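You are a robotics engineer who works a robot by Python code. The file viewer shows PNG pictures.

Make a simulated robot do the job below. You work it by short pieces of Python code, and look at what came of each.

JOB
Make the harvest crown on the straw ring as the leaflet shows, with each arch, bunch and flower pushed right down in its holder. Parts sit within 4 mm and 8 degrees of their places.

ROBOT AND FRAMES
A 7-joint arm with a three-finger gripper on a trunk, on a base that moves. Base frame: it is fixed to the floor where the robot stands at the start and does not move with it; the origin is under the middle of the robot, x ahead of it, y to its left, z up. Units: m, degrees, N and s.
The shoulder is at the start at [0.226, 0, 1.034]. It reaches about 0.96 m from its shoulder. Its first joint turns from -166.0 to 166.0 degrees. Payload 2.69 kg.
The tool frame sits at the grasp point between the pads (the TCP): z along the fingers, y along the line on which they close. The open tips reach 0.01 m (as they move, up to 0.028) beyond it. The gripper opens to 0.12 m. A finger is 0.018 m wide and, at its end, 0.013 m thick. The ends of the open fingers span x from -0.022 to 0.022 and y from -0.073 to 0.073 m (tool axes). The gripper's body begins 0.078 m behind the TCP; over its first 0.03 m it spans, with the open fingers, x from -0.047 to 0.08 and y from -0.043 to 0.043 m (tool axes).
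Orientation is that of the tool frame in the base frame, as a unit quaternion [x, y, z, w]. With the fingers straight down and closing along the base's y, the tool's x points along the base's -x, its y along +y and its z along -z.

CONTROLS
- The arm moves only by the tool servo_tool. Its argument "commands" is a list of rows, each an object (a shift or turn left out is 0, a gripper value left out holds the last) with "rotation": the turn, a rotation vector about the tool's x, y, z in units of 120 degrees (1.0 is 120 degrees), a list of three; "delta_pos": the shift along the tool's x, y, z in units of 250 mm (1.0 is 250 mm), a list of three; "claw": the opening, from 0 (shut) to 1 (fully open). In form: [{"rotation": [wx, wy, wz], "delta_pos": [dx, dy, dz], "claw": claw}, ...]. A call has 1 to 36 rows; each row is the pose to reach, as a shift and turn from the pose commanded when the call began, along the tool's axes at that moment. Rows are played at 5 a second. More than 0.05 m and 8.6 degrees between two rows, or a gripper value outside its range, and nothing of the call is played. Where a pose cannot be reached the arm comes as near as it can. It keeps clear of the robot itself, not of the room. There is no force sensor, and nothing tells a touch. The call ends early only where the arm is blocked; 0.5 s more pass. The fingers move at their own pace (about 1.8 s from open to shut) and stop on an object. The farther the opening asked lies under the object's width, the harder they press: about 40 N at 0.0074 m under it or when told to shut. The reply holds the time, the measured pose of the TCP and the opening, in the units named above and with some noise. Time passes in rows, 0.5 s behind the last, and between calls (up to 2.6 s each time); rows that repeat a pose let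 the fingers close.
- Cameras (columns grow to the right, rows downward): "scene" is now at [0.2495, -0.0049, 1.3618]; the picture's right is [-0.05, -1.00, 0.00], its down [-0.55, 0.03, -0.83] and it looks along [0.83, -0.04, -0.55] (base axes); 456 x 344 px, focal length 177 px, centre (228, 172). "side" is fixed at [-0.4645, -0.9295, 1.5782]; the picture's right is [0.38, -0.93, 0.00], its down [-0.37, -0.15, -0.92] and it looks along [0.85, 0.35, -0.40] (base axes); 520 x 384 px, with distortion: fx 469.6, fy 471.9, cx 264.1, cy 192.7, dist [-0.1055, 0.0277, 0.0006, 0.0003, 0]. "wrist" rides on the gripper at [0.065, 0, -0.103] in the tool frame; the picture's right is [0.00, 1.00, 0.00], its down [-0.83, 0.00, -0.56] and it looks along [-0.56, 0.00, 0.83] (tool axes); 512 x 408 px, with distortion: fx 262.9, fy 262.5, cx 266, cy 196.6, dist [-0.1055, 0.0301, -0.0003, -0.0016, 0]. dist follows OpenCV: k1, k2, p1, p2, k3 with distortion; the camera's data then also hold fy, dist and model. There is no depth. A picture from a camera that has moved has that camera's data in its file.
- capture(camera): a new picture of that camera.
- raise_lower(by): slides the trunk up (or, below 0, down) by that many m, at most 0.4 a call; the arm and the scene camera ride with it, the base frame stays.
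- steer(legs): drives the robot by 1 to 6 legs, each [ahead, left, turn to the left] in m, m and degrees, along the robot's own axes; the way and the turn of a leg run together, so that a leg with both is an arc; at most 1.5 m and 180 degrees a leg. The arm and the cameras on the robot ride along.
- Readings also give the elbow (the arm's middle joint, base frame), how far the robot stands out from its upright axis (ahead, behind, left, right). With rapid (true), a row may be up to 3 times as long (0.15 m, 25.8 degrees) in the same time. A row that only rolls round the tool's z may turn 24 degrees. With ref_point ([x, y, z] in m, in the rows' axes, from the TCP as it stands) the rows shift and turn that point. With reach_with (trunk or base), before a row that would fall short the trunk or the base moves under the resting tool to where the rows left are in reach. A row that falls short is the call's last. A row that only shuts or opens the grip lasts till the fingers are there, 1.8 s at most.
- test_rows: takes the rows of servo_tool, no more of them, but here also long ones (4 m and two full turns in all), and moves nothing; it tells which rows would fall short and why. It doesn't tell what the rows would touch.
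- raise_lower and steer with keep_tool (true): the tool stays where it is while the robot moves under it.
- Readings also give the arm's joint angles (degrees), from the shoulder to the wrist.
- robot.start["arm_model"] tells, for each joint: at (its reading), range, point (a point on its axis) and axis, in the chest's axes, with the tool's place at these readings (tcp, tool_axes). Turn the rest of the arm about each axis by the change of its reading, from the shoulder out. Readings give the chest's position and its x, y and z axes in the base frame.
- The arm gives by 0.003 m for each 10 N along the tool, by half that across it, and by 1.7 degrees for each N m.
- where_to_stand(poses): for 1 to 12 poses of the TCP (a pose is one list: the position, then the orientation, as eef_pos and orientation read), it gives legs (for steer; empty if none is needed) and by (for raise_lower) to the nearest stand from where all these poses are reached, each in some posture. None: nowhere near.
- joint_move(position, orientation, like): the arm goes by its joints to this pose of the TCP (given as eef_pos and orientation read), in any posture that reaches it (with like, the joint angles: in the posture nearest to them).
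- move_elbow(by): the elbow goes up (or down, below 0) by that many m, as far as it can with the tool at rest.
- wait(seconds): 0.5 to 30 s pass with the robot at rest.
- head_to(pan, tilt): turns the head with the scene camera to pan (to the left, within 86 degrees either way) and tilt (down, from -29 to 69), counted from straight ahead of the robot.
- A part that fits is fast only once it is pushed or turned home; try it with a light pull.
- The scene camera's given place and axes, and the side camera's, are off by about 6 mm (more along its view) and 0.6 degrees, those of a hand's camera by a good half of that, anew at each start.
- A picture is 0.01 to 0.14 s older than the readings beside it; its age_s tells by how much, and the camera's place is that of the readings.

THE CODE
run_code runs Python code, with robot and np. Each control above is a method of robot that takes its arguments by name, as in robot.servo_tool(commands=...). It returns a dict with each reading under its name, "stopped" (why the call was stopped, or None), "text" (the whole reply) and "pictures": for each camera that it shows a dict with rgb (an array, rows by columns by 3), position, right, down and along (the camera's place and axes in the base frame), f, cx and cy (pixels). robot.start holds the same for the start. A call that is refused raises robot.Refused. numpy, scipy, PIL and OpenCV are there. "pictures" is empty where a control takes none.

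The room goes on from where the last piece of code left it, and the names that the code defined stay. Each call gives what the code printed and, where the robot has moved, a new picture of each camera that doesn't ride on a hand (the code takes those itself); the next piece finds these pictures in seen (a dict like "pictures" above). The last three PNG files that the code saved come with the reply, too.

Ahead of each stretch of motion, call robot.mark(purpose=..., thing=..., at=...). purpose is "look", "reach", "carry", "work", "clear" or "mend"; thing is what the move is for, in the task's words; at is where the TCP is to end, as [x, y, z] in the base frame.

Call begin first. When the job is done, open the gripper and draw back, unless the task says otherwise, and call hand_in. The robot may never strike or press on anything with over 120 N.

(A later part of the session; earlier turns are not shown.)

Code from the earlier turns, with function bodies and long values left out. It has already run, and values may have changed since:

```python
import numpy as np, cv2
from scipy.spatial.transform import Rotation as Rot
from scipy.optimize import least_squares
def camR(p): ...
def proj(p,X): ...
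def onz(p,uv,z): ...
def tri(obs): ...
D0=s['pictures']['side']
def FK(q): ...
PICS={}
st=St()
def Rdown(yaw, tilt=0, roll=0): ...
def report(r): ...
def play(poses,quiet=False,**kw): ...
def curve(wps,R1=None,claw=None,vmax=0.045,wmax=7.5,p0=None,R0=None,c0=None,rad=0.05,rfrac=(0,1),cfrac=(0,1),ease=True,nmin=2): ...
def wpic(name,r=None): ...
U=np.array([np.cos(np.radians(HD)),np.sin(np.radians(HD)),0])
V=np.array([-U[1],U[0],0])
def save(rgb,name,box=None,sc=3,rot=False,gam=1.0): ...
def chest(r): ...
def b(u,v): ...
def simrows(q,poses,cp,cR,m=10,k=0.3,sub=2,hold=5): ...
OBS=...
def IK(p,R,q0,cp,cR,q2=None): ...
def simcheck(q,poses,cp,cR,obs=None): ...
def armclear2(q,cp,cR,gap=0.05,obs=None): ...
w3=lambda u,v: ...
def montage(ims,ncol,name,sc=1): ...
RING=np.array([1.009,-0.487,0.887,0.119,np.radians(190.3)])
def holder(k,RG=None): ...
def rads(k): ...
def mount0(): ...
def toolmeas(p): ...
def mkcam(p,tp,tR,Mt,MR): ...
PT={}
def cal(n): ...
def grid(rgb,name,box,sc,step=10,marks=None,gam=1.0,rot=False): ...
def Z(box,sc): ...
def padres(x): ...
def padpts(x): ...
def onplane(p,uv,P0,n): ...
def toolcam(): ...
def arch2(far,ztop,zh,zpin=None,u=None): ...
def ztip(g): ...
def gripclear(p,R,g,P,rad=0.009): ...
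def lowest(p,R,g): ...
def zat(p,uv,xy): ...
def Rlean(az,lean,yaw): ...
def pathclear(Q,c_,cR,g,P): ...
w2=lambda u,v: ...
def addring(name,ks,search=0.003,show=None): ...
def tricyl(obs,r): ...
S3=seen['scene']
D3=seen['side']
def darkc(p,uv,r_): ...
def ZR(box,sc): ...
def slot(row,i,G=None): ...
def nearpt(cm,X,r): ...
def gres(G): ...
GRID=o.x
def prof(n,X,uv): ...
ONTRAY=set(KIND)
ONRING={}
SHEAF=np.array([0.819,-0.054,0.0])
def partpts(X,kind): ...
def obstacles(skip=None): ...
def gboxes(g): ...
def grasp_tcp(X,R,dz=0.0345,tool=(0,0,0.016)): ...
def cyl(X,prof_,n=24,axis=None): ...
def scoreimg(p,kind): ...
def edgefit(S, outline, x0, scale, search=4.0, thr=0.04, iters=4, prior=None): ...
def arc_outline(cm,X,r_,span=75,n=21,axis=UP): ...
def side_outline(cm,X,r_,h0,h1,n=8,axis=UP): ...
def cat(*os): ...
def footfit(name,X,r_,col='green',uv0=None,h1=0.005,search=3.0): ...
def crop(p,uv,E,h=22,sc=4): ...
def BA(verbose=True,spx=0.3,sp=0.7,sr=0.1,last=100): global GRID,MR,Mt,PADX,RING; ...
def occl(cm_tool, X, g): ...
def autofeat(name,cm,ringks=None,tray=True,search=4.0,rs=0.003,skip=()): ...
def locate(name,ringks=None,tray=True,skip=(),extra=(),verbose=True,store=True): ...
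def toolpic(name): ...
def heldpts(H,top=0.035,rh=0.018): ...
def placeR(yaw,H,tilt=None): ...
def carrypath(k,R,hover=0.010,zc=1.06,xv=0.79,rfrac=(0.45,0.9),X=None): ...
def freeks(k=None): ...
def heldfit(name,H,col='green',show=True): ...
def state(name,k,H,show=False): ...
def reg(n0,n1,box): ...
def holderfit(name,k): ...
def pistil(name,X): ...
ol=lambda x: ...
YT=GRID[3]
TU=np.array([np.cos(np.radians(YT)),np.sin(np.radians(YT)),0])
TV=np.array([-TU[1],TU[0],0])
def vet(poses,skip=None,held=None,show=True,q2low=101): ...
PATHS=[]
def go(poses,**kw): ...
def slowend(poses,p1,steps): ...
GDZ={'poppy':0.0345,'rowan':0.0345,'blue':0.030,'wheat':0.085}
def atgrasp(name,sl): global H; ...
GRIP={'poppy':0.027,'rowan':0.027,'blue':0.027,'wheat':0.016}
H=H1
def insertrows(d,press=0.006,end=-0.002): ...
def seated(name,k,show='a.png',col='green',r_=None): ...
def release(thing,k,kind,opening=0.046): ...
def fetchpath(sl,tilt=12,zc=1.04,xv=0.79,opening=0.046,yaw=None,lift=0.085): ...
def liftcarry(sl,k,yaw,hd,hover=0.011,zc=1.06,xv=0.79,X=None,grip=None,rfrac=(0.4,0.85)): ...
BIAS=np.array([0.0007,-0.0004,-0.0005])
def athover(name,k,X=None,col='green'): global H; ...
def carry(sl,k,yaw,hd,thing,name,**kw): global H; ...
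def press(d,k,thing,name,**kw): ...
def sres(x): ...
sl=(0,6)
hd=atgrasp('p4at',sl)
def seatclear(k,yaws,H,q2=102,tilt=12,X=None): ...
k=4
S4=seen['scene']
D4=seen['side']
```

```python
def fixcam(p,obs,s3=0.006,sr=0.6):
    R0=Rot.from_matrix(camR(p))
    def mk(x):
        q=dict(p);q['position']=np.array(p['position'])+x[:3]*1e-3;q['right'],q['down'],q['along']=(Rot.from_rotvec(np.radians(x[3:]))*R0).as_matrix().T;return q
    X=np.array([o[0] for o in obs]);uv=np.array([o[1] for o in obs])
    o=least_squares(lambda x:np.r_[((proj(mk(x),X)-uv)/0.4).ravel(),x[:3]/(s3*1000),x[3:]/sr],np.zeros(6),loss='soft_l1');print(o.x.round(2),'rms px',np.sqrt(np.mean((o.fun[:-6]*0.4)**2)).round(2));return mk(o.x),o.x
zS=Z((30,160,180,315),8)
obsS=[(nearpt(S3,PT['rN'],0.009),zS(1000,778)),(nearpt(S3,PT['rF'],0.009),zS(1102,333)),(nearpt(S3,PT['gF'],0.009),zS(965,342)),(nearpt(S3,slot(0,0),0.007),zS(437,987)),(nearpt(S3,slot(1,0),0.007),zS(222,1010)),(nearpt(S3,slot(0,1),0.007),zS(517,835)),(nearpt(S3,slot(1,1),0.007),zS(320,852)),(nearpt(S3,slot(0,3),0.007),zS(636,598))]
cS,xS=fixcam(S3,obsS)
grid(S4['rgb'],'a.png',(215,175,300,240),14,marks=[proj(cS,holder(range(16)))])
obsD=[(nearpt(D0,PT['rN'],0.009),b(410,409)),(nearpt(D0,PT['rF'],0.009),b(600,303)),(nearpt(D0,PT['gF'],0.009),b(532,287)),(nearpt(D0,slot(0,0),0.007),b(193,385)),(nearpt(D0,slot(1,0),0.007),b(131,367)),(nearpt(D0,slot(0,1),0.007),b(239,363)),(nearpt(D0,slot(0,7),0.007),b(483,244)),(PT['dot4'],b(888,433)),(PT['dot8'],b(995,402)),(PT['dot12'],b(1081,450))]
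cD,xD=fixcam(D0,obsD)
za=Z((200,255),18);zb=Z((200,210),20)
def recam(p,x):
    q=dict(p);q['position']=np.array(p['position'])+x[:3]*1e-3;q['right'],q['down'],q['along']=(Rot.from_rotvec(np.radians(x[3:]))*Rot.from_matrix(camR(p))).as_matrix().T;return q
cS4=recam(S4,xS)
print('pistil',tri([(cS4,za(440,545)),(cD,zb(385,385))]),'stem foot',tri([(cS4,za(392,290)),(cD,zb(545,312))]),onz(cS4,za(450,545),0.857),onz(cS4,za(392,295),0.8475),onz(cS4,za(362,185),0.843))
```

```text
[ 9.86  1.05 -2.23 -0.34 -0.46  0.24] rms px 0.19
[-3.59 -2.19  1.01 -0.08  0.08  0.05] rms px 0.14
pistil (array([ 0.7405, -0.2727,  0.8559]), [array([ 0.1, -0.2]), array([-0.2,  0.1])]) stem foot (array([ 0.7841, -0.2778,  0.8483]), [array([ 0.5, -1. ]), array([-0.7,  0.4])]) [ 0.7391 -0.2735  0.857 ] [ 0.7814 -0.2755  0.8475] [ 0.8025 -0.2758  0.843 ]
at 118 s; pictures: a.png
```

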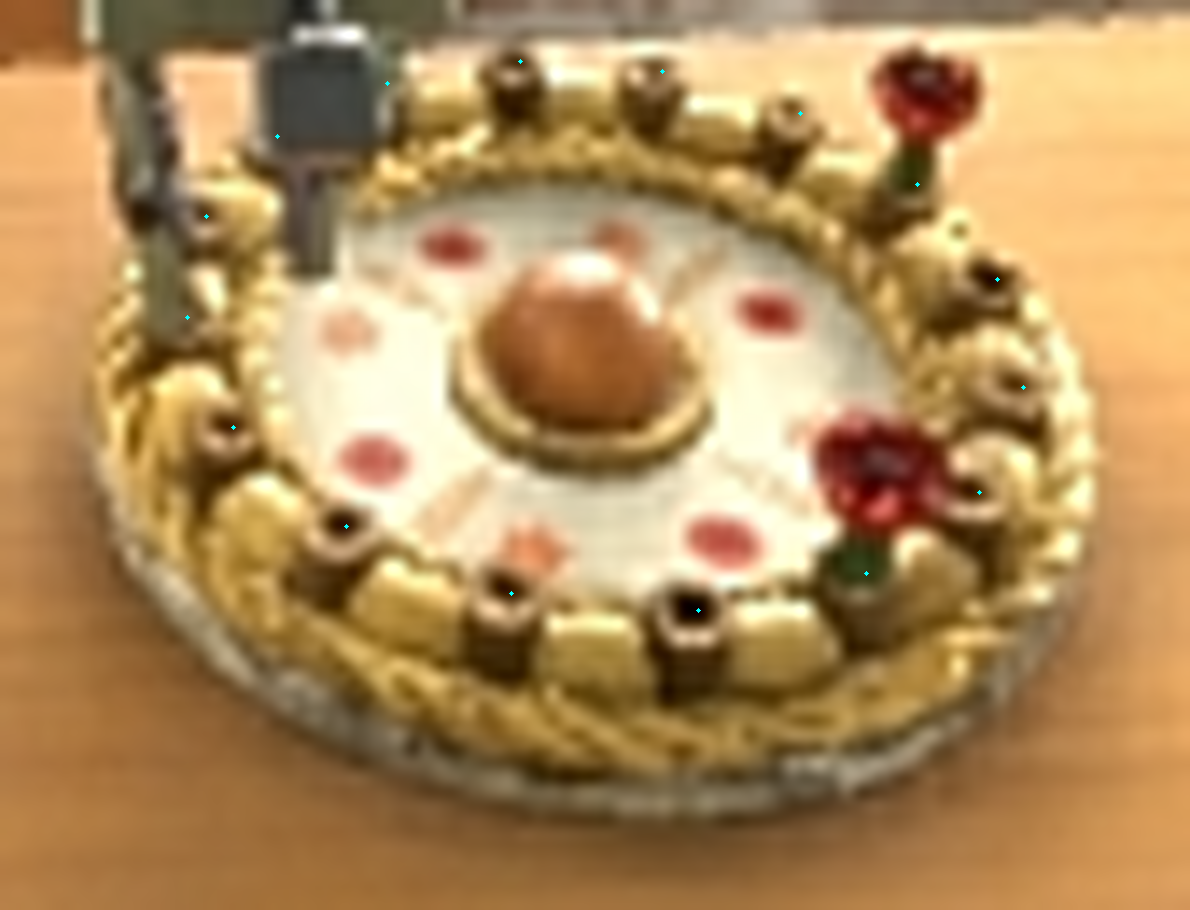

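```python
cp,cR=chest(st.r);c_=cp-0.2*cR[:,0]
HEAD=np.array([0.741,-0.273,0.856]);Rm=Rdown(-183,-20);zt_=Rm.apply([0,0,1]);gm=HEAD-zt_*0.021;prem=gm-zt_*0.075
qm,e=IK(prem,Rm,[-65,105,80,125,-95,-70,100],c_,cR,106);print(prem,qm.round(0),e)
q0=np.array(st.r['joint angles']);Qj=[q0+(qm-q0)*t for t in np.linspace(0,1,10)];print(np.array([cR@FK(q)[0]+c_ for q in Qj]),pathclear(Qj,c_,cR,0.03,obstacles()))
Q=simrows(qm,curve([gm],p0=prem,R0=Rm,c0=0.4),c_,cR,m=8,k=1);print(Q[-1].round(0),cR@FK(Q[-1])[2][3]+c_)
Ri=Rdown(-9,57);pi_=holder(4)+[0,0,0.036]-Ri.apply([0,0,0.021]);qi,e=IK(pi_,Ri,[-55,105,80,95,-60,-90,-60],c_,cR,105);print(qi.round(0),e,pathclear([qi],c_,cR,0.046,obstacles()),lowest(pi_,Ri,0.034))
```

```text
[ 0.7082 -0.2713  0.9462] [-64. 106.  75. 128. -92. -87. 102.] 4.823809414282184e-14
[[ 0.7965 -0.3227  0.9691]
 [ 0.7882 -0.3167  0.9675]
 [ 0.7795 -0.3109  0.9657]
 [ 0.7704 -0.305   0.9637]
 [ 0.761  -0.2993  0.9614]
 [ 0.7512 -0.2936  0.9589]
 [ 0.741  -0.2879  0.9561]
 [ 0.7304 -0.2823  0.9531]
 [ 0.7195 -0.2768  0.9498]
 [ 0.7083 -0.2713  0.9462]] ({'upper': (0.243, 0), 'elbow': (0.188, 0), 'fore': (0.195, 0), 'wrist': (0.199, 0), 'grip': (0.165, 5)}, array([0.538, 0.082, 1.145]))
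[-61. 101.  85. 127. -82. -82. 102.] [0.5531 0.0788 1.1107]
[-42. 105.  99.  99. -46. -58. -82.] 4.673889802990047e-14 ({'upper': (0.225, 0), 'elbow': (0.169, 0), 'fore': (0.143, 0), 'wrist': (0.114, 0), 'grip': (0.095, 0)}, array([ 0.614, -0.021,  1.124])) 0.8997565131795656
at 118 s; pictures: none, as the robot has not moved
```

```python
robot.mark(purpose='mend',thing='fallen red flower (poppy) 4',at=[float(x) for x in gm])
r=robot.steer(legs=[[-0.20,0,0]]);st.r=r;st.p=np.array(r['eef_pos']);report(r);print(r['robot x, y, heading'])
wpic('m0')
r=robot.joint_move(position=[float(x) for x in prem],orientation=[float(x) for x in Rm.as_quat()],like=[float(x) for x in qm]);st.r=r;st.p=prem.copy();st.R=Rm;report(r)
p=wpic('m1');save(p['rgb'],'a.png',None,3);save(PICS['m0']['rgb'],'b.png',None,1.5,rot=True)
```

```text
t 120.0 stop None eef [0.794, -0.3234, 0.9684] err mm [0. 0. 0.] rot [ 0.15 -0.   -0.2 ] gap 0.0266 
   q [-47.7, 104.7, 77.8, 101.7, -96.3, -92.8, -60.2] elbow [0.5949, 0.0032, 1.1338] chest [0.191, -0.1356, 1.0362]
[0.0676, -0.1083, -13.7]
t 123.7 stop None eef [0.7083, -0.2714, 0.9456] err mm [ 0.1 -0.1 -0.6] rot [-0.09 -0.17  0.19] gap 0.0266 
   q [-62.8, 102.7, 73.8, 128.1, -90.2, -90.4, 102.0] elbow [0.5419, 0.0816, 1.1254] chest [0.1923, -0.1364, 1.0387]
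at 124 s; pictures: scene, side, a.png, b.png
```

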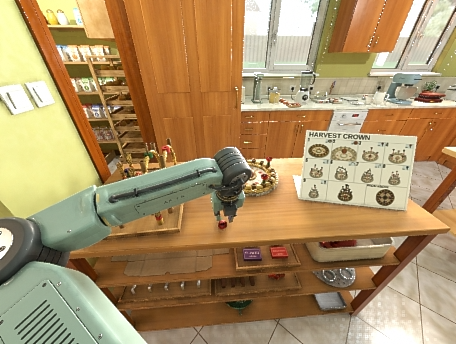

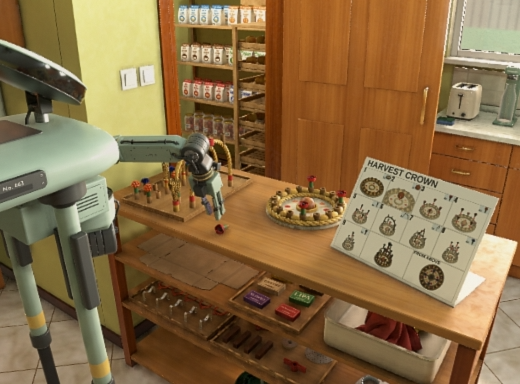

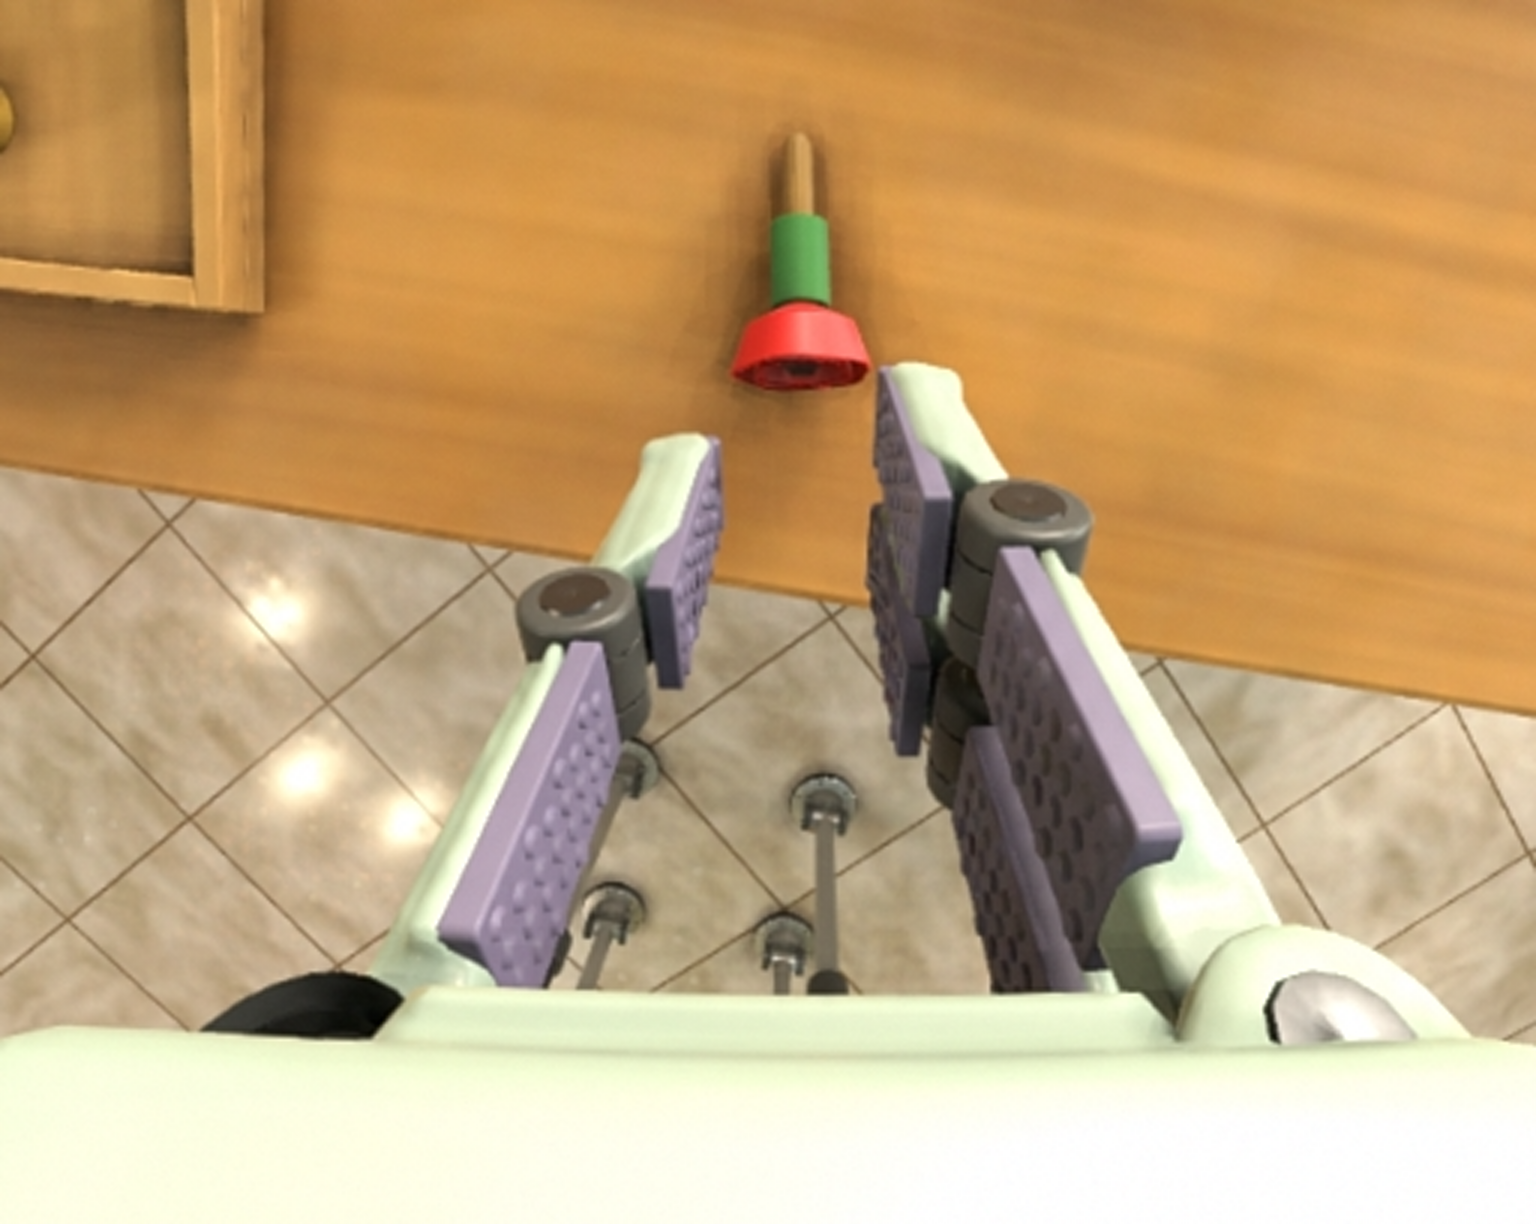

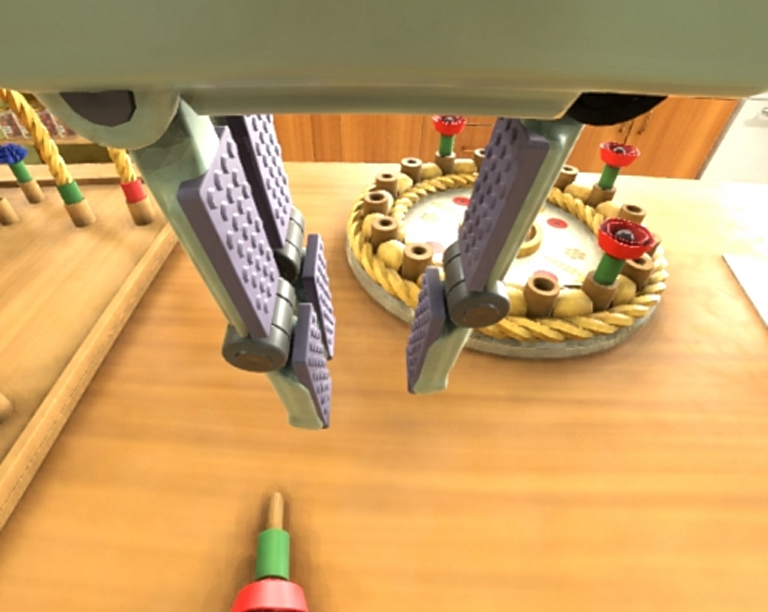

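```python
c0=locate('m0',[1,3,4,5,6,14,15],tray=False)
montage([grid(PICS['m1']['rgb'],None,(236,35,298,140),10),grid(PICS['m0']['rgb'],None,(296,0,360,90),10,rot=True)],2,'a.png')
```

```text
m0 feats [(4, 0.1), (5, 0.0), (6, 0.1), (15, 0.1)] 
   true-cmd mm [ 0.4 -0.6 -0. ] deg [ 0.08 -0.03 -0.16] true-read [ 0.1  0.2 -0.2]
at 124 s; pictures: a.png
```

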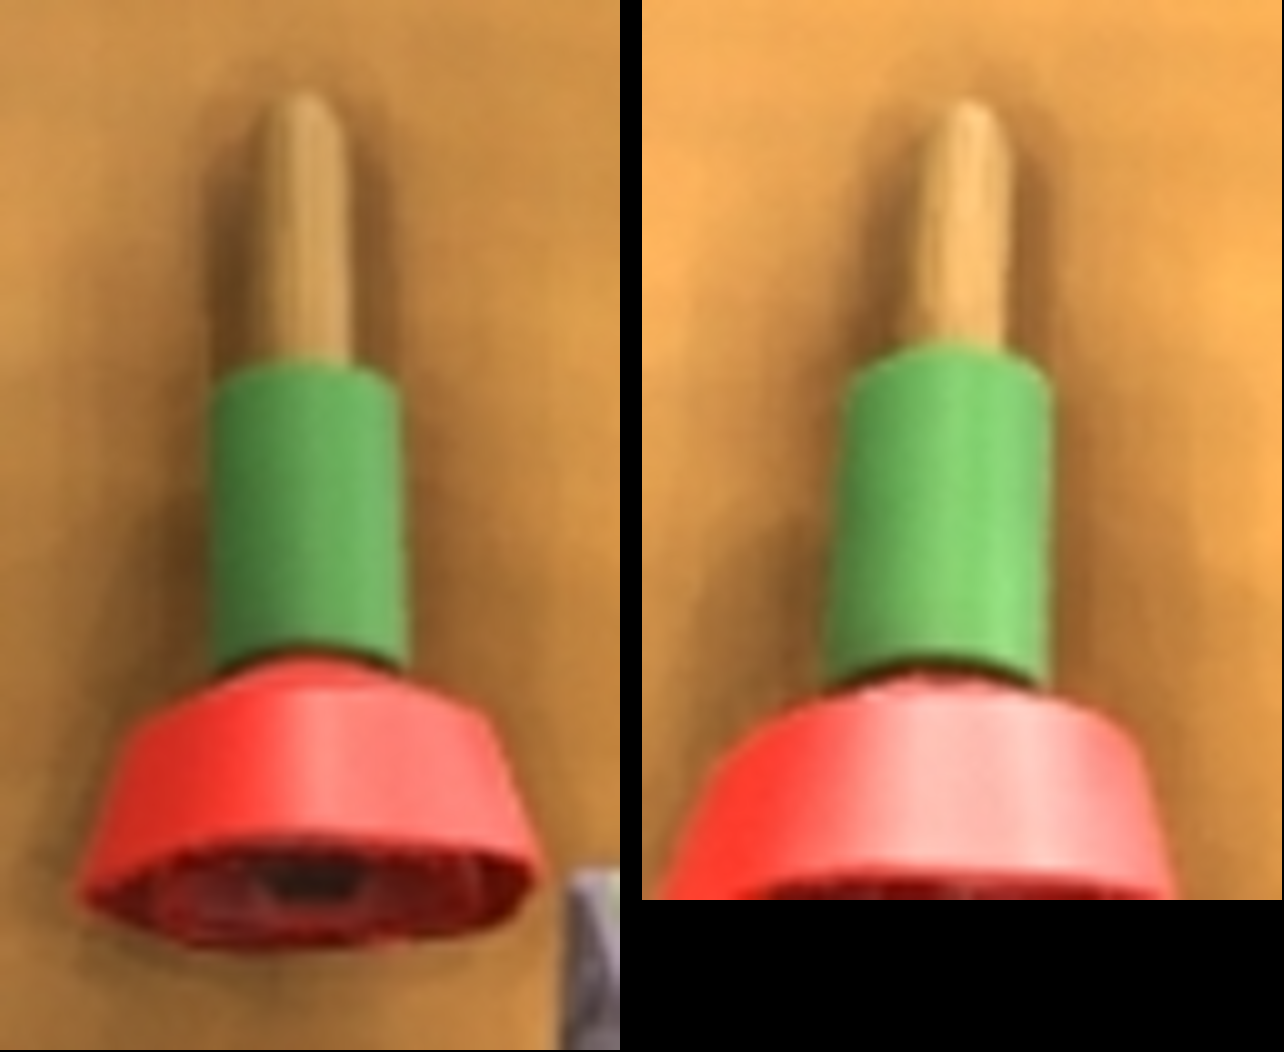

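```python
c1_=cal('m1');z1=Z((236,35),10);z0=ZR((296,0,360,90),10)
print('tri tip',tri([(c1_,z1(305,92)),(c0,z0(326,100))]),'foot',tri([(c1_,z1(306,395)),(c0,z0(306,390))]),'top',tri([(c1_,z1(311,680)),(c0,z0(296,700))]))
tipw=onz(c1_,z1(305,92),0.8425);rimw=onz(c1_,z1(310,890),0.8555);ax=(rimw-tipw);L=np.linalg.norm(ax);ax/=L
footw=onz(c1_,z1(306,395),0.8475);topw=onz(c1_,z1(311,680),0.852)
print(tipw,footw,topw,rimw,L,np.linalg.norm(footw-tipw),np.linalg.norm(rimw-footw),'az',np.degrees(np.arctan2(-ax[1],-ax[0])),'incl',np.degrees(np.arcsin(ax[2])))
print('rim width',np.linalg.norm(onz(c1_,z1(80,897),0.8555)-onz(c1_,z1(542,880),0.8555)))
print('table',zat(c1_,w3(263,312),onz(c1_,w3(222,308),0.856)))
```

```text
tri tip (array([ 0.8006, -0.2758,  0.8447]), [array([ 0.2, -0.4]), array([ 0.2, -0.4])]) foot (array([ 0.7771, -0.2748,  0.849 ]), [array([ 0.2, -0.3]), array([ 0.2, -0.4])]) top (array([ 0.7557, -0.2744,  0.8527]), [array([ 0.4, -0.6]), array([ 0.4, -0.8])])
[ 0.801  -0.2756  0.8425] [ 0.7772 -0.2746  0.8475] [ 0.7554 -0.2741  0.852 ] [ 0.7394 -0.2733  0.8555] 0.06296283581228605 0.024302145263164154 0.03866091339597383 az -2.134818627215141 incl 11.915623860319092
rim width 0.03540489574867346
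table [ 0.7655 -0.1222  0.8394]
at 124 s; pictures: none, as the robot has not moved
```

```python
Rm=Rdown(-182.1,-20);rimc=rimw-ax*0.001;gm=rimc-Rm.apply([-0.0015,0,0.0205]);zt_=Rm.apply([0,0,1])
print(gm,lowest(gm,Rm,0.046))
ps=[(gm-zt_*z,Rm,0.048/0.12) for z in (0.065,0.05,0.035,0.02,0.008,0.002,0.0005)]
r=go(ps);p=wpic('m2');cm=cal('m2')
grid(p['rgb'],'a.png',(176,20,356,220),6,marks=[proj(cm,np.array([tipw,footw,topw,rimw])),(proj(toolcam(),[[-0.0015,0,0.0205]]),(255,255,255))])
```

```text
[ 0.7348 -0.2731  0.8751] 0.841835824678039
t 125.4 stop None eef [0.736, -0.2748, 0.877] err mm [ 1.4 -1.7  1.5] rot [-0.06 -0.28 -0.24] gap 0.0481 
   q [-60.9, 98.2, 84.3, 126.6, -80.3, -85.4, 101.7] elbow [0.5569, 0.077, 1.0918] chest [0.1923, -0.1364, 1.0382]
at 125 s; pictures: scene, side, a.png
```

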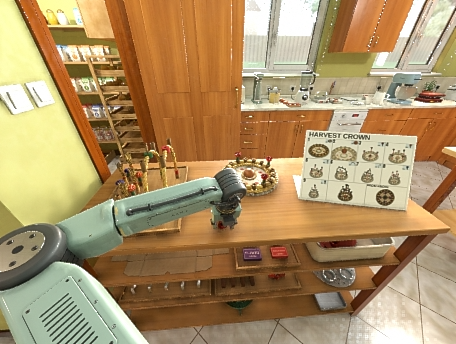

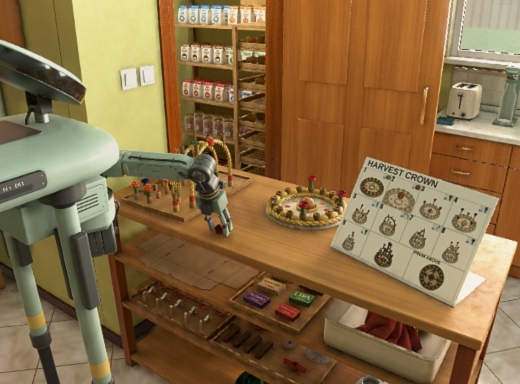

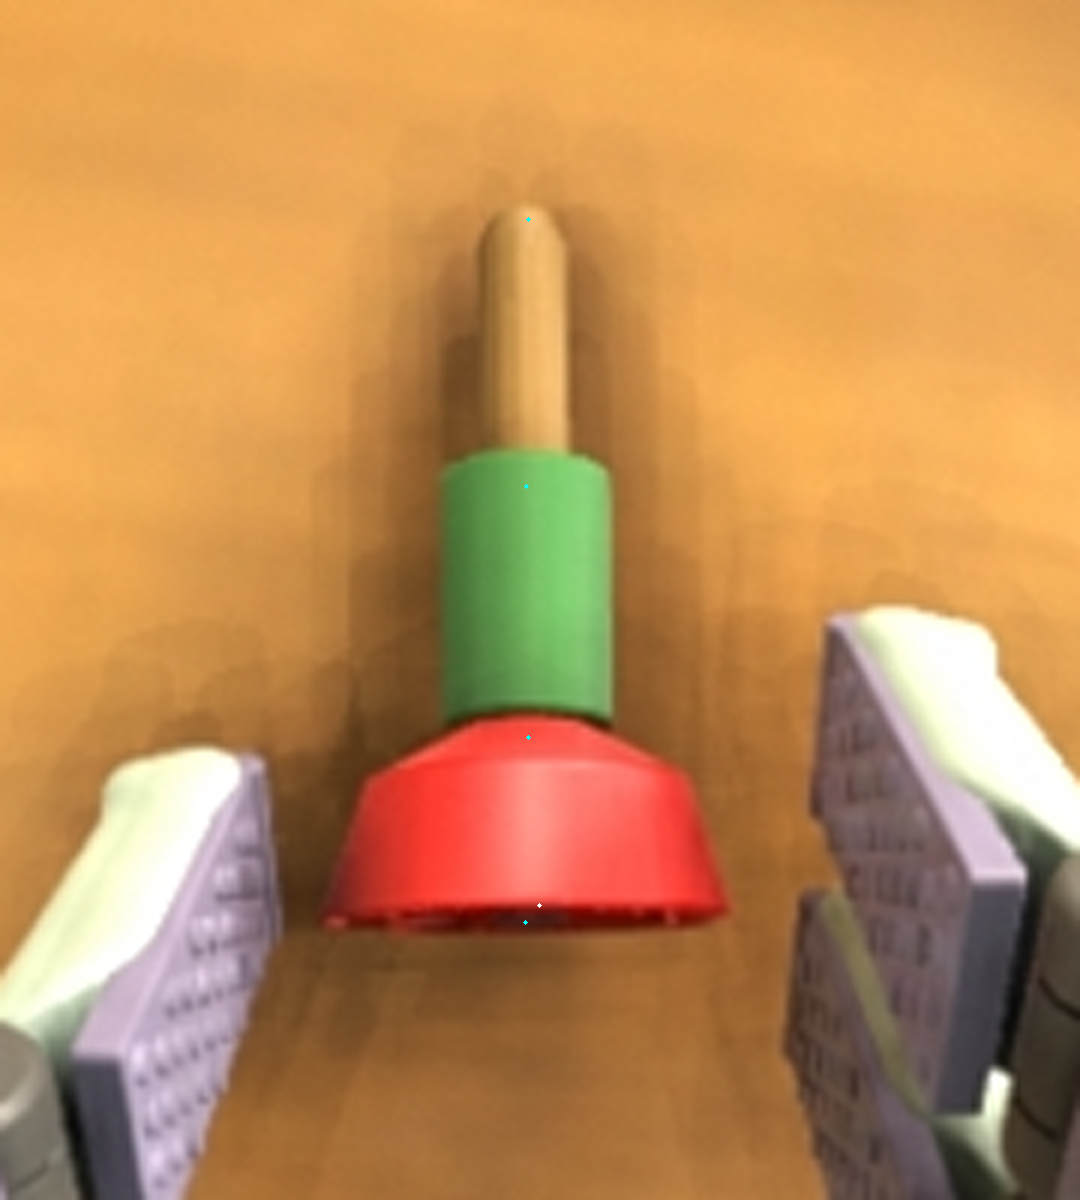

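```python
g2=st.p+Rm.apply([-0.0006,-0.0011,0.0])+[0,0,-0.0007];cl=0.0298/0.12
r=play([(g2,Rm,st.claw),(g2,Rm,cl),(g2,Rm,cl)]);wpic('m3')
r=play([(g2+[0,0,z],Rm,cl) for z in (0.005,0.015,0.03,0.04)]);p=wpic('m4')
montage([grid(PICS[n]['rgb'],None,(196,20,336,220),5.5) for n in('m3','m4')],2,'a.png')
```

```text
t 126.9 stop None eef [0.7343, -0.2736, 0.8753] err mm [ 0.2 -1.6  0.7] rot [-0.06 -0.28 -0.24] gap 0.0337 
   q [-61.2, 98.1, 84.4, 126.9, -80.1, -85.3, 101.7] elbow [0.5548, 0.0771, 1.0935] chest [0.1923, -0.1364, 1.0382]
t 128.2 stop None eef [0.7318, -0.2724, 0.9143] err mm [-2.3 -0.4 -0.3] rot [-0.06 -0.28 -0.24] gap 0.0337 
   q [-61.5, 101.5, 79.0, 125.5, -86.1, -87.4, 103.2] elbow [0.5486, 0.0799, 1.1116] chest [0.1916, -0.1364, 1.0348]
at 128 s; pictures: scene, side, a.png
```

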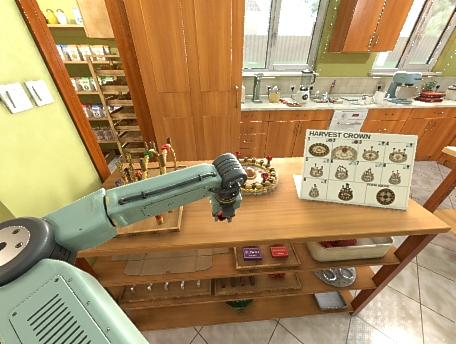

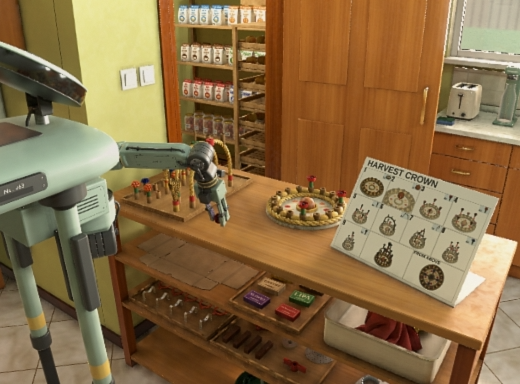

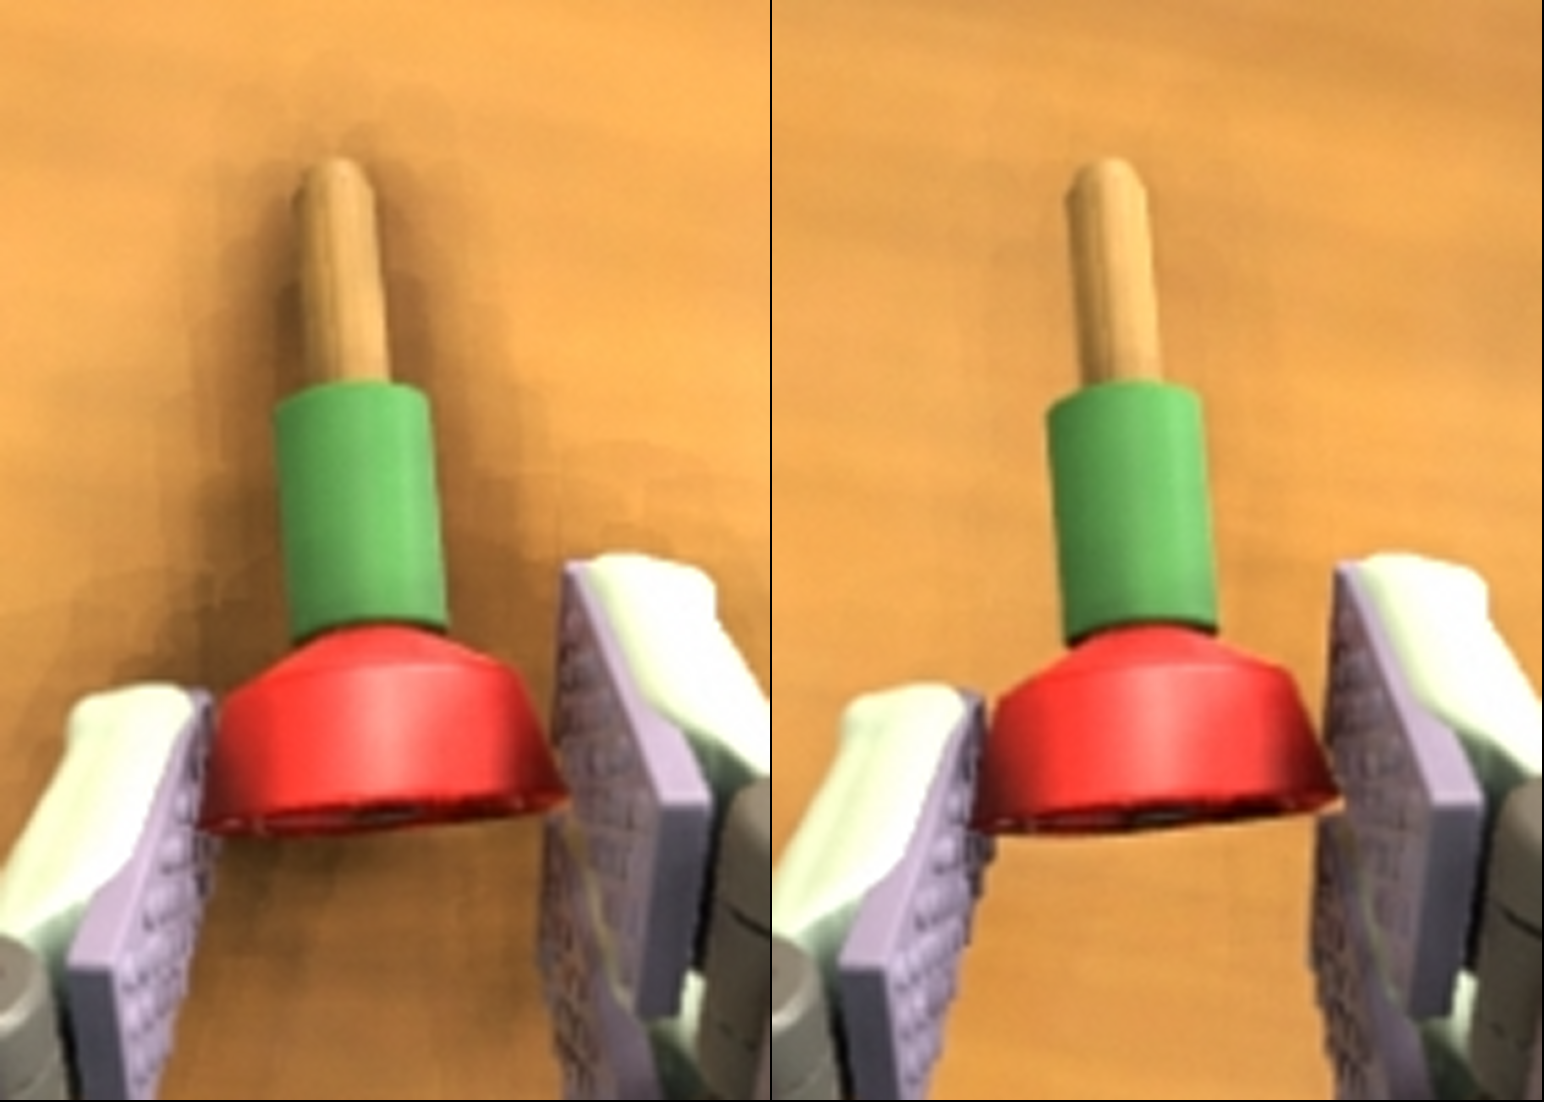

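```python
z3=Z((196,20),5.5);c3=cal('m3');T3=c3['tool'];print(T3[0])
px={'tip':z3(338,157),'foot':z3(352,408),'rim':z3(384,816)}
for dz in (0,-0.001,0.001):
    c3b=mkcam(PICS['m3'],T3[0]+[0,0,dz],T3[1],Mt,MR);W={n:onz(c3b,px[n],z) for n,z in(('tip',0.8425),('foot',0.8475),('rim',0.8555))};print(dz,np.linalg.norm(W['tip']-W['rim']),np.linalg.norm(W['foot']-W['rim']))
W={n:onz(c3,px[n],z) for n,z in(('tip',0.8425),('foot',0.8475),('rim',0.8555))}
Wt={n:T3[1].inv().apply(v-T3[0]) for n,v in W.items()};A_=Wt['rim']-Wt['tip'];A_/=np.linalg.norm(A_);print(Wt,A_)
H={'F':Wt['tip']+A_*0.0243,'A':A_,'kind':'poppy'};PEG=0.0235
Ri=placeR(-9,H,58);hp=holder(4)+[0,0,PEG+0.011]-Ri.apply(H['F']);hi=hp+[-0.01,0,0.06]
cp,cR=chest(st.r);qi,e=IK(hi,Ri,[-42,105,99,99,-46,-58,-82],cp,cR,108);print(qi.round(0),e,hi,Ri.as_euler('zyx',degrees=True))
q0=np.array(st.r['joint angles']);Qj=[q0+(qi-q0)*t for t in np.linspace(0,1,12)];print(pathclear(Qj,cp,cR,0.034,obstacles()))
print(np.array([np.r_[cR@FK(q)[0]+cp,cR@(FK(q)[0]+FK(q)[1]@Wt['tip'])+cp] for q in Qj]).round(3))
```

```text
[ 0.7339 -0.2729  0.8749]
0 0.0637525026200433 0.03904982401089899
-0.001 0.06333179657547784 0.03878328585542654
0.001 0.06417332918816622 0.03931644192240911
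{'tip': array([ 0.0538, -0.0048,  0.0544]), 'foot': array([ 0.0329, -0.0033,  0.0413]), 'rim': array([-0.0001,  0.    ,  0.0206])} [-0.8451  0.075  -0.5294]
[-43. 108.  88.  98. -53. -67. -70.] 1.8418397371668603e-14 [ 0.9652 -0.3679  1.0307] [-163.1253   57.484   170.0083]
({'upper': (0.241, 11), 'elbow': (0.186, 11), 'fore': (0.186, 6), 'wrist': (0.173, 11), 'grip': (0.128, 8)}, array([ 0.604, -0.023,  1.147]))
[[ 0.733 -0.272  0.915  0.802 -0.27   0.882]
 [ 0.757 -0.282  0.921  0.826 -0.265  0.891]
 [ 0.781 -0.291  0.928  0.845 -0.262  0.898]
 [ 0.804 -0.3    0.936  0.861 -0.26   0.904]
 [ 0.827 -0.309  0.944  0.876 -0.262  0.908]
 [ 0.849 -0.318  0.954  0.889 -0.267  0.912]
 [ 0.871 -0.326  0.965  0.901 -0.276  0.915]
 [ 0.892 -0.334  0.976  0.915 -0.29   0.918]
 [ 0.912 -0.343  0.988  0.93  -0.306  0.924]
 [ 0.93  -0.351  1.002  0.946 -0.326  0.931]
 [ 0.948 -0.359  1.016  0.964 -0.347  0.942]
 [ 0.965 -0.368  1.031  0.983 -0.37   0.956]]
at 128 s; pictures: none, as the robot has not moved
```

```python
import inspect
names=[n for n,v in globals().items() if callable(v) and getattr(v,'__module__',None) in (None,'__main__','builtins',globals().get('__name__')) and hasattr(v,'__code__')]
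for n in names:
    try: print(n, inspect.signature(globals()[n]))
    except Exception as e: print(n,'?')
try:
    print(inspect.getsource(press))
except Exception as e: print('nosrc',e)
print(H, hp, hi, qi, Ri.as_quat(), PEG)
print({k:v for k,v in st.r.items() if k not in('pictures','text')})
```

```text
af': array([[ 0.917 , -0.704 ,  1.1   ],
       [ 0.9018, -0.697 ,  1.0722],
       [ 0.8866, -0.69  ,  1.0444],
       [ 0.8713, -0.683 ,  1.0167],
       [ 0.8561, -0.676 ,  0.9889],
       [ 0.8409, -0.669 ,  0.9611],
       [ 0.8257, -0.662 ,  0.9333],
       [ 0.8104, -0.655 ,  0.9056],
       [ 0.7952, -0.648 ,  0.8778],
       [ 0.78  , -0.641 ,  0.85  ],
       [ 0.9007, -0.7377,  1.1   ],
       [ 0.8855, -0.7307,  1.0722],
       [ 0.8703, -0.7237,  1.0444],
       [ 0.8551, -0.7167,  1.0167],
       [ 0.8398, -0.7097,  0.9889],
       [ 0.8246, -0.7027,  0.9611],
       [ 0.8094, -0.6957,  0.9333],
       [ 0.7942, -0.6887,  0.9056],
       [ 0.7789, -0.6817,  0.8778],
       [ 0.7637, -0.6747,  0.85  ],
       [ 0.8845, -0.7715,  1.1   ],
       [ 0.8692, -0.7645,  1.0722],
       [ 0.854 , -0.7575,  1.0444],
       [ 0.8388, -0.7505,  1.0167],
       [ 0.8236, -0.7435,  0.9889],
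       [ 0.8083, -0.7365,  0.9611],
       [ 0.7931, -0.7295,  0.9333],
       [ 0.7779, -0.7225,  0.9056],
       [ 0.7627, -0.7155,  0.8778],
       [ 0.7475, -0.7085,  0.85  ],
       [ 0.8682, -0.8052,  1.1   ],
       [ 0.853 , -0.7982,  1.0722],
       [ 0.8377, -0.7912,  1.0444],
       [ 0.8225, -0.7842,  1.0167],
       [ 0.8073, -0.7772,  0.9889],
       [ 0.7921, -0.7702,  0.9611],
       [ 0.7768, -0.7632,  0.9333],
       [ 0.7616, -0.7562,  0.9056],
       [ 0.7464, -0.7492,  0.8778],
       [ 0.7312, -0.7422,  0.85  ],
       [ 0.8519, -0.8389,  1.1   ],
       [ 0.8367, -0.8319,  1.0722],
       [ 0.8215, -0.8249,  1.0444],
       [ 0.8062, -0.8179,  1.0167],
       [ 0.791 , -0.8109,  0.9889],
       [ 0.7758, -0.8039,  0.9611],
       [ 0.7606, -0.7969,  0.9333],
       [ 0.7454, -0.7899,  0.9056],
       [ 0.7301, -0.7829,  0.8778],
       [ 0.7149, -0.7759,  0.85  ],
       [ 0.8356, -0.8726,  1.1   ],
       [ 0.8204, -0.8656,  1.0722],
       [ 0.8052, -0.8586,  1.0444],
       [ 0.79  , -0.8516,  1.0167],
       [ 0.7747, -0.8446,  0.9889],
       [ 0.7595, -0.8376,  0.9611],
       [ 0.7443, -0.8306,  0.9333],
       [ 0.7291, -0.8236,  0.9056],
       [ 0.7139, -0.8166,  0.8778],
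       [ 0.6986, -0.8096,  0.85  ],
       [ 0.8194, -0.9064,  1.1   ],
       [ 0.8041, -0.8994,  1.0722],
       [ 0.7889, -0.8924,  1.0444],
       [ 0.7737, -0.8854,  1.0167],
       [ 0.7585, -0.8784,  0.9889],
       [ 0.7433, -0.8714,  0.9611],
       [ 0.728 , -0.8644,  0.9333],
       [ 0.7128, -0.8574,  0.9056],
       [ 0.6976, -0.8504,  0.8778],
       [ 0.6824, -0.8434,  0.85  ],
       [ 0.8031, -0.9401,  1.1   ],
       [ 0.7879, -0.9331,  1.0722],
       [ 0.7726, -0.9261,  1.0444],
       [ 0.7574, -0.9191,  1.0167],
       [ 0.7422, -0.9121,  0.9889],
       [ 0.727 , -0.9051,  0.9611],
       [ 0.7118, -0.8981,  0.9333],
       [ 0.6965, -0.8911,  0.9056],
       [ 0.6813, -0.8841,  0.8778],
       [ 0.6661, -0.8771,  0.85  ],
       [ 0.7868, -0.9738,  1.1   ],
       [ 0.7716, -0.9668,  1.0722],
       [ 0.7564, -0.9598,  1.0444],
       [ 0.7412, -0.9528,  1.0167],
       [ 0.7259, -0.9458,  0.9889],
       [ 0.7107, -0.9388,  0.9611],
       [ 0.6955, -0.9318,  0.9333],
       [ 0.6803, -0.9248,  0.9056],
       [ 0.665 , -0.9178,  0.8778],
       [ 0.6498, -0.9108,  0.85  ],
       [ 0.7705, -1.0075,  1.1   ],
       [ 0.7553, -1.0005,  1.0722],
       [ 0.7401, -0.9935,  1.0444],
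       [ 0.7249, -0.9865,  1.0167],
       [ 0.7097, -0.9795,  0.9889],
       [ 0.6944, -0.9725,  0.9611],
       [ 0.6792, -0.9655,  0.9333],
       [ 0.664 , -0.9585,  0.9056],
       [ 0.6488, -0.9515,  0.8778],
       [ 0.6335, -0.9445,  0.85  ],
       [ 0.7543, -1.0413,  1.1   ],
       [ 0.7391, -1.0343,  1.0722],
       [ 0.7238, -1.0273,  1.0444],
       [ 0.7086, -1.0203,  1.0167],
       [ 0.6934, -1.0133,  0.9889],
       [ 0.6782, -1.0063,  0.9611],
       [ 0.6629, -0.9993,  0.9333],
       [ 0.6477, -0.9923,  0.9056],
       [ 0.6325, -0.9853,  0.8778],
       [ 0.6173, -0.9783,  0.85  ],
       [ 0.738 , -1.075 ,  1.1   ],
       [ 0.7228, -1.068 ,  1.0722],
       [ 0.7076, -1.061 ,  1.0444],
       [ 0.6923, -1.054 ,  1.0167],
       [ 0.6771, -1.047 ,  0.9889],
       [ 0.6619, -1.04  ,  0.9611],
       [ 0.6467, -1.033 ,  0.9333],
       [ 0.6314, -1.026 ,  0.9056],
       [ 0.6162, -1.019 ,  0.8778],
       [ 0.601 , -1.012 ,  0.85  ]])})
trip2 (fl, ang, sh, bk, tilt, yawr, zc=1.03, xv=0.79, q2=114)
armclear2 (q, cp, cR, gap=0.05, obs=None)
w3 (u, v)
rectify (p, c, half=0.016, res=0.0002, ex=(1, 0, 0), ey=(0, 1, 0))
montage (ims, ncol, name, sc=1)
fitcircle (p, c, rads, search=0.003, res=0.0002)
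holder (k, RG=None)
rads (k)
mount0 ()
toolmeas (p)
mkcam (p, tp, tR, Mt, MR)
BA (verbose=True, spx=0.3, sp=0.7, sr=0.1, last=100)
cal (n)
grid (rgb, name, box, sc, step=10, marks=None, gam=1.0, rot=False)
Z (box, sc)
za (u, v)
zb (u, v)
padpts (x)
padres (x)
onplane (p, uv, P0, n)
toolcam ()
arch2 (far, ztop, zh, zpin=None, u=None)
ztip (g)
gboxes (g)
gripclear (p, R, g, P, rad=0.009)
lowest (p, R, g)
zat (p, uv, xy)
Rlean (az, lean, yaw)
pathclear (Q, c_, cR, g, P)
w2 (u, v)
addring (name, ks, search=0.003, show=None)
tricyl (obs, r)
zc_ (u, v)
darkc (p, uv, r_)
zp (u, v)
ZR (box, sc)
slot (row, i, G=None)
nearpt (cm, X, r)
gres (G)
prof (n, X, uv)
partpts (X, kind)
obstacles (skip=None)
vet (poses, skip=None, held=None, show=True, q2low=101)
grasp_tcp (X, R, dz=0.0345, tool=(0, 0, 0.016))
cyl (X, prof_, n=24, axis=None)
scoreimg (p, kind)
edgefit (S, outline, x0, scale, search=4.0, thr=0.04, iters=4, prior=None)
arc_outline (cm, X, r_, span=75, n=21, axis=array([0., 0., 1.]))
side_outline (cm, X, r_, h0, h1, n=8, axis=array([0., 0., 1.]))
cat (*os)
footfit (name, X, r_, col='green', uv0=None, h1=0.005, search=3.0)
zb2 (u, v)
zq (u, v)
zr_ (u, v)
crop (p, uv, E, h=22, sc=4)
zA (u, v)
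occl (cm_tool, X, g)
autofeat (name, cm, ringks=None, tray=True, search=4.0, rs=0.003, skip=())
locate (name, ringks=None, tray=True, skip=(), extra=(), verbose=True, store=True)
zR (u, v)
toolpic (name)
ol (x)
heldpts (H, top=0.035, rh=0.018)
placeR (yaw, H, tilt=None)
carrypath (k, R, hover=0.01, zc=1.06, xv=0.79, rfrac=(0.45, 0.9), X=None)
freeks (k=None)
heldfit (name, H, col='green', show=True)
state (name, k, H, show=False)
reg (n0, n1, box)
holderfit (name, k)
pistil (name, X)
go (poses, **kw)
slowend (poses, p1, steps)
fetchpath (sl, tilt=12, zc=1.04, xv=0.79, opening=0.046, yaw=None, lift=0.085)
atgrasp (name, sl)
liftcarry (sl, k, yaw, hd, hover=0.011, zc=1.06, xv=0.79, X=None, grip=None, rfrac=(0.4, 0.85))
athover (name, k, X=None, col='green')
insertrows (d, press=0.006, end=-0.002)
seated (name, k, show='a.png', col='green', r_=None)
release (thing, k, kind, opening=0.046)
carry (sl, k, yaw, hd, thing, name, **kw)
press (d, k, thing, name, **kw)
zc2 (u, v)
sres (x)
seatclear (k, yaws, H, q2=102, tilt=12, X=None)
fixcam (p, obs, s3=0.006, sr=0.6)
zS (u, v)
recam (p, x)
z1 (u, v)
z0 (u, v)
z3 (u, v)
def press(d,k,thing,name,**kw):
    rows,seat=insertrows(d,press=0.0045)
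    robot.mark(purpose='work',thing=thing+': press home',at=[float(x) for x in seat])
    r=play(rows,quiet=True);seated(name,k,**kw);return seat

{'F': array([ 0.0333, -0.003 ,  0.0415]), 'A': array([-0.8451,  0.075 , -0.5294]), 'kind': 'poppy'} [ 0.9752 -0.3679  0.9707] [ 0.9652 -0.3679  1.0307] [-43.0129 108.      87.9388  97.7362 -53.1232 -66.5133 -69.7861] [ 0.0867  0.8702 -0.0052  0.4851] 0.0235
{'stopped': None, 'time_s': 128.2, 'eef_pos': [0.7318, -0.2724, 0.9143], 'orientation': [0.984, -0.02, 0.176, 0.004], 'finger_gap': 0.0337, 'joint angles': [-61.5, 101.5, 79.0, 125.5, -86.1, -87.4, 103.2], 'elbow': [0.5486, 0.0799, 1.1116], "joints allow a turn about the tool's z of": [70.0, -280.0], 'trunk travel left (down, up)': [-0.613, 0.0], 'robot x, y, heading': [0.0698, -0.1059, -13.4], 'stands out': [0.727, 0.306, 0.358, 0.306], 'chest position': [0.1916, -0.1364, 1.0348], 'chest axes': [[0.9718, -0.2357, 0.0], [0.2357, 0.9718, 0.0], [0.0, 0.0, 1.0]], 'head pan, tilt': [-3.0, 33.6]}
at 128 s; pictures: none, as the robot has not moved
```

```python
print(robot.start['arm_model'])
print(GDZ,GRIP,YT,TU,TV,U,V,BIAS,SHEAF,ONRING,ONTRAY,RING,GRID)
ps=robot.capture(camera='scene')['pictures']['scene'];pd=robot.capture(camera='side')['pictures']['side'];pw=robot.capture(camera='wrist')['pictures']['wrist']
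save(ps['rgb'],'a.png',None,2.5);save(pd['rgb'],'b.png',None,2.2);save(pw['rgb'],'c.png',None,1.5)
```

```text
{'at': [-104.53, 109.82, 49.73, 116.37, -128.63, -113.21, -27.41], 'range': [[-164.0, 164.0], [-66.0, 124.0], [-147.0, 147.0], [2.0, 147.0], [-164.0, 164.0], [-115.0, 115.0], [-172.0, 172.0]], 'point': [[0.1, 0.0, 0.1], [0.1, 0.0, 0.0], [0.0745, 0.0984, 0.0366], [0.043, 0.3271, 0.1435], [0.142, 0.3069, 0.2092], [0.3417, 0.2033, 0.3057], [0.3417, 0.2033, 0.2357]], 'axis': [[0.0, 0.0, -1.0], [0.968, 0.2509, 0.0], [-0.2361, 0.9107, 0.339], [0.5608, 0.4126, -0.7179], [0.8159, -0.423, 0.3942], [-0.4602, -0.8878, -0.0001], [0.0001, 0.0001, -1.0]], 'slides': [False, False, False, False, False, False, False], 'tcp': [0.3417, 0.2033, 0.0703], 'tool_axes': [[-1.0, -0.0002, -0.0001], [-0.0002, 1.0, 0.0001], [0.0001, 0.0001, -1.0]]}
{'poppy': 0.0345, 'rowan': 0.0345, 'blue': 0.03, 'wheat': 0.085} {'poppy': 0.027, 'rowan': 0.027, 'blue': 0.027, 'wheat': 0.016} -9.261990439544077 [ 0.987  -0.1609  0.    ] [0.1609 0.987  0.    ] [ 0.9744 -0.225   0.    ] [0.225  0.9744 0.    ] [ 0.0007 -0.0004 -0.0005] [ 0.819 -0.054  0.   ] {0: 'poppy', 8: 'poppy', 12: 'poppy'} {(0, 7), (0, 4), (1, 5), (0, 2), (0, 5), (1, 0), (1, 6), (0, 0), (1, 1), (0, 3), (1, 4), (1, 7)} [ 1.0145 -0.4878  0.8859  0.1199  3.3251] [ 0.8428  0.0778  0.8731 -9.262   0.05    0.0006  0.0642]
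at 128 s; pictures: a.png, b.png, c.png
```

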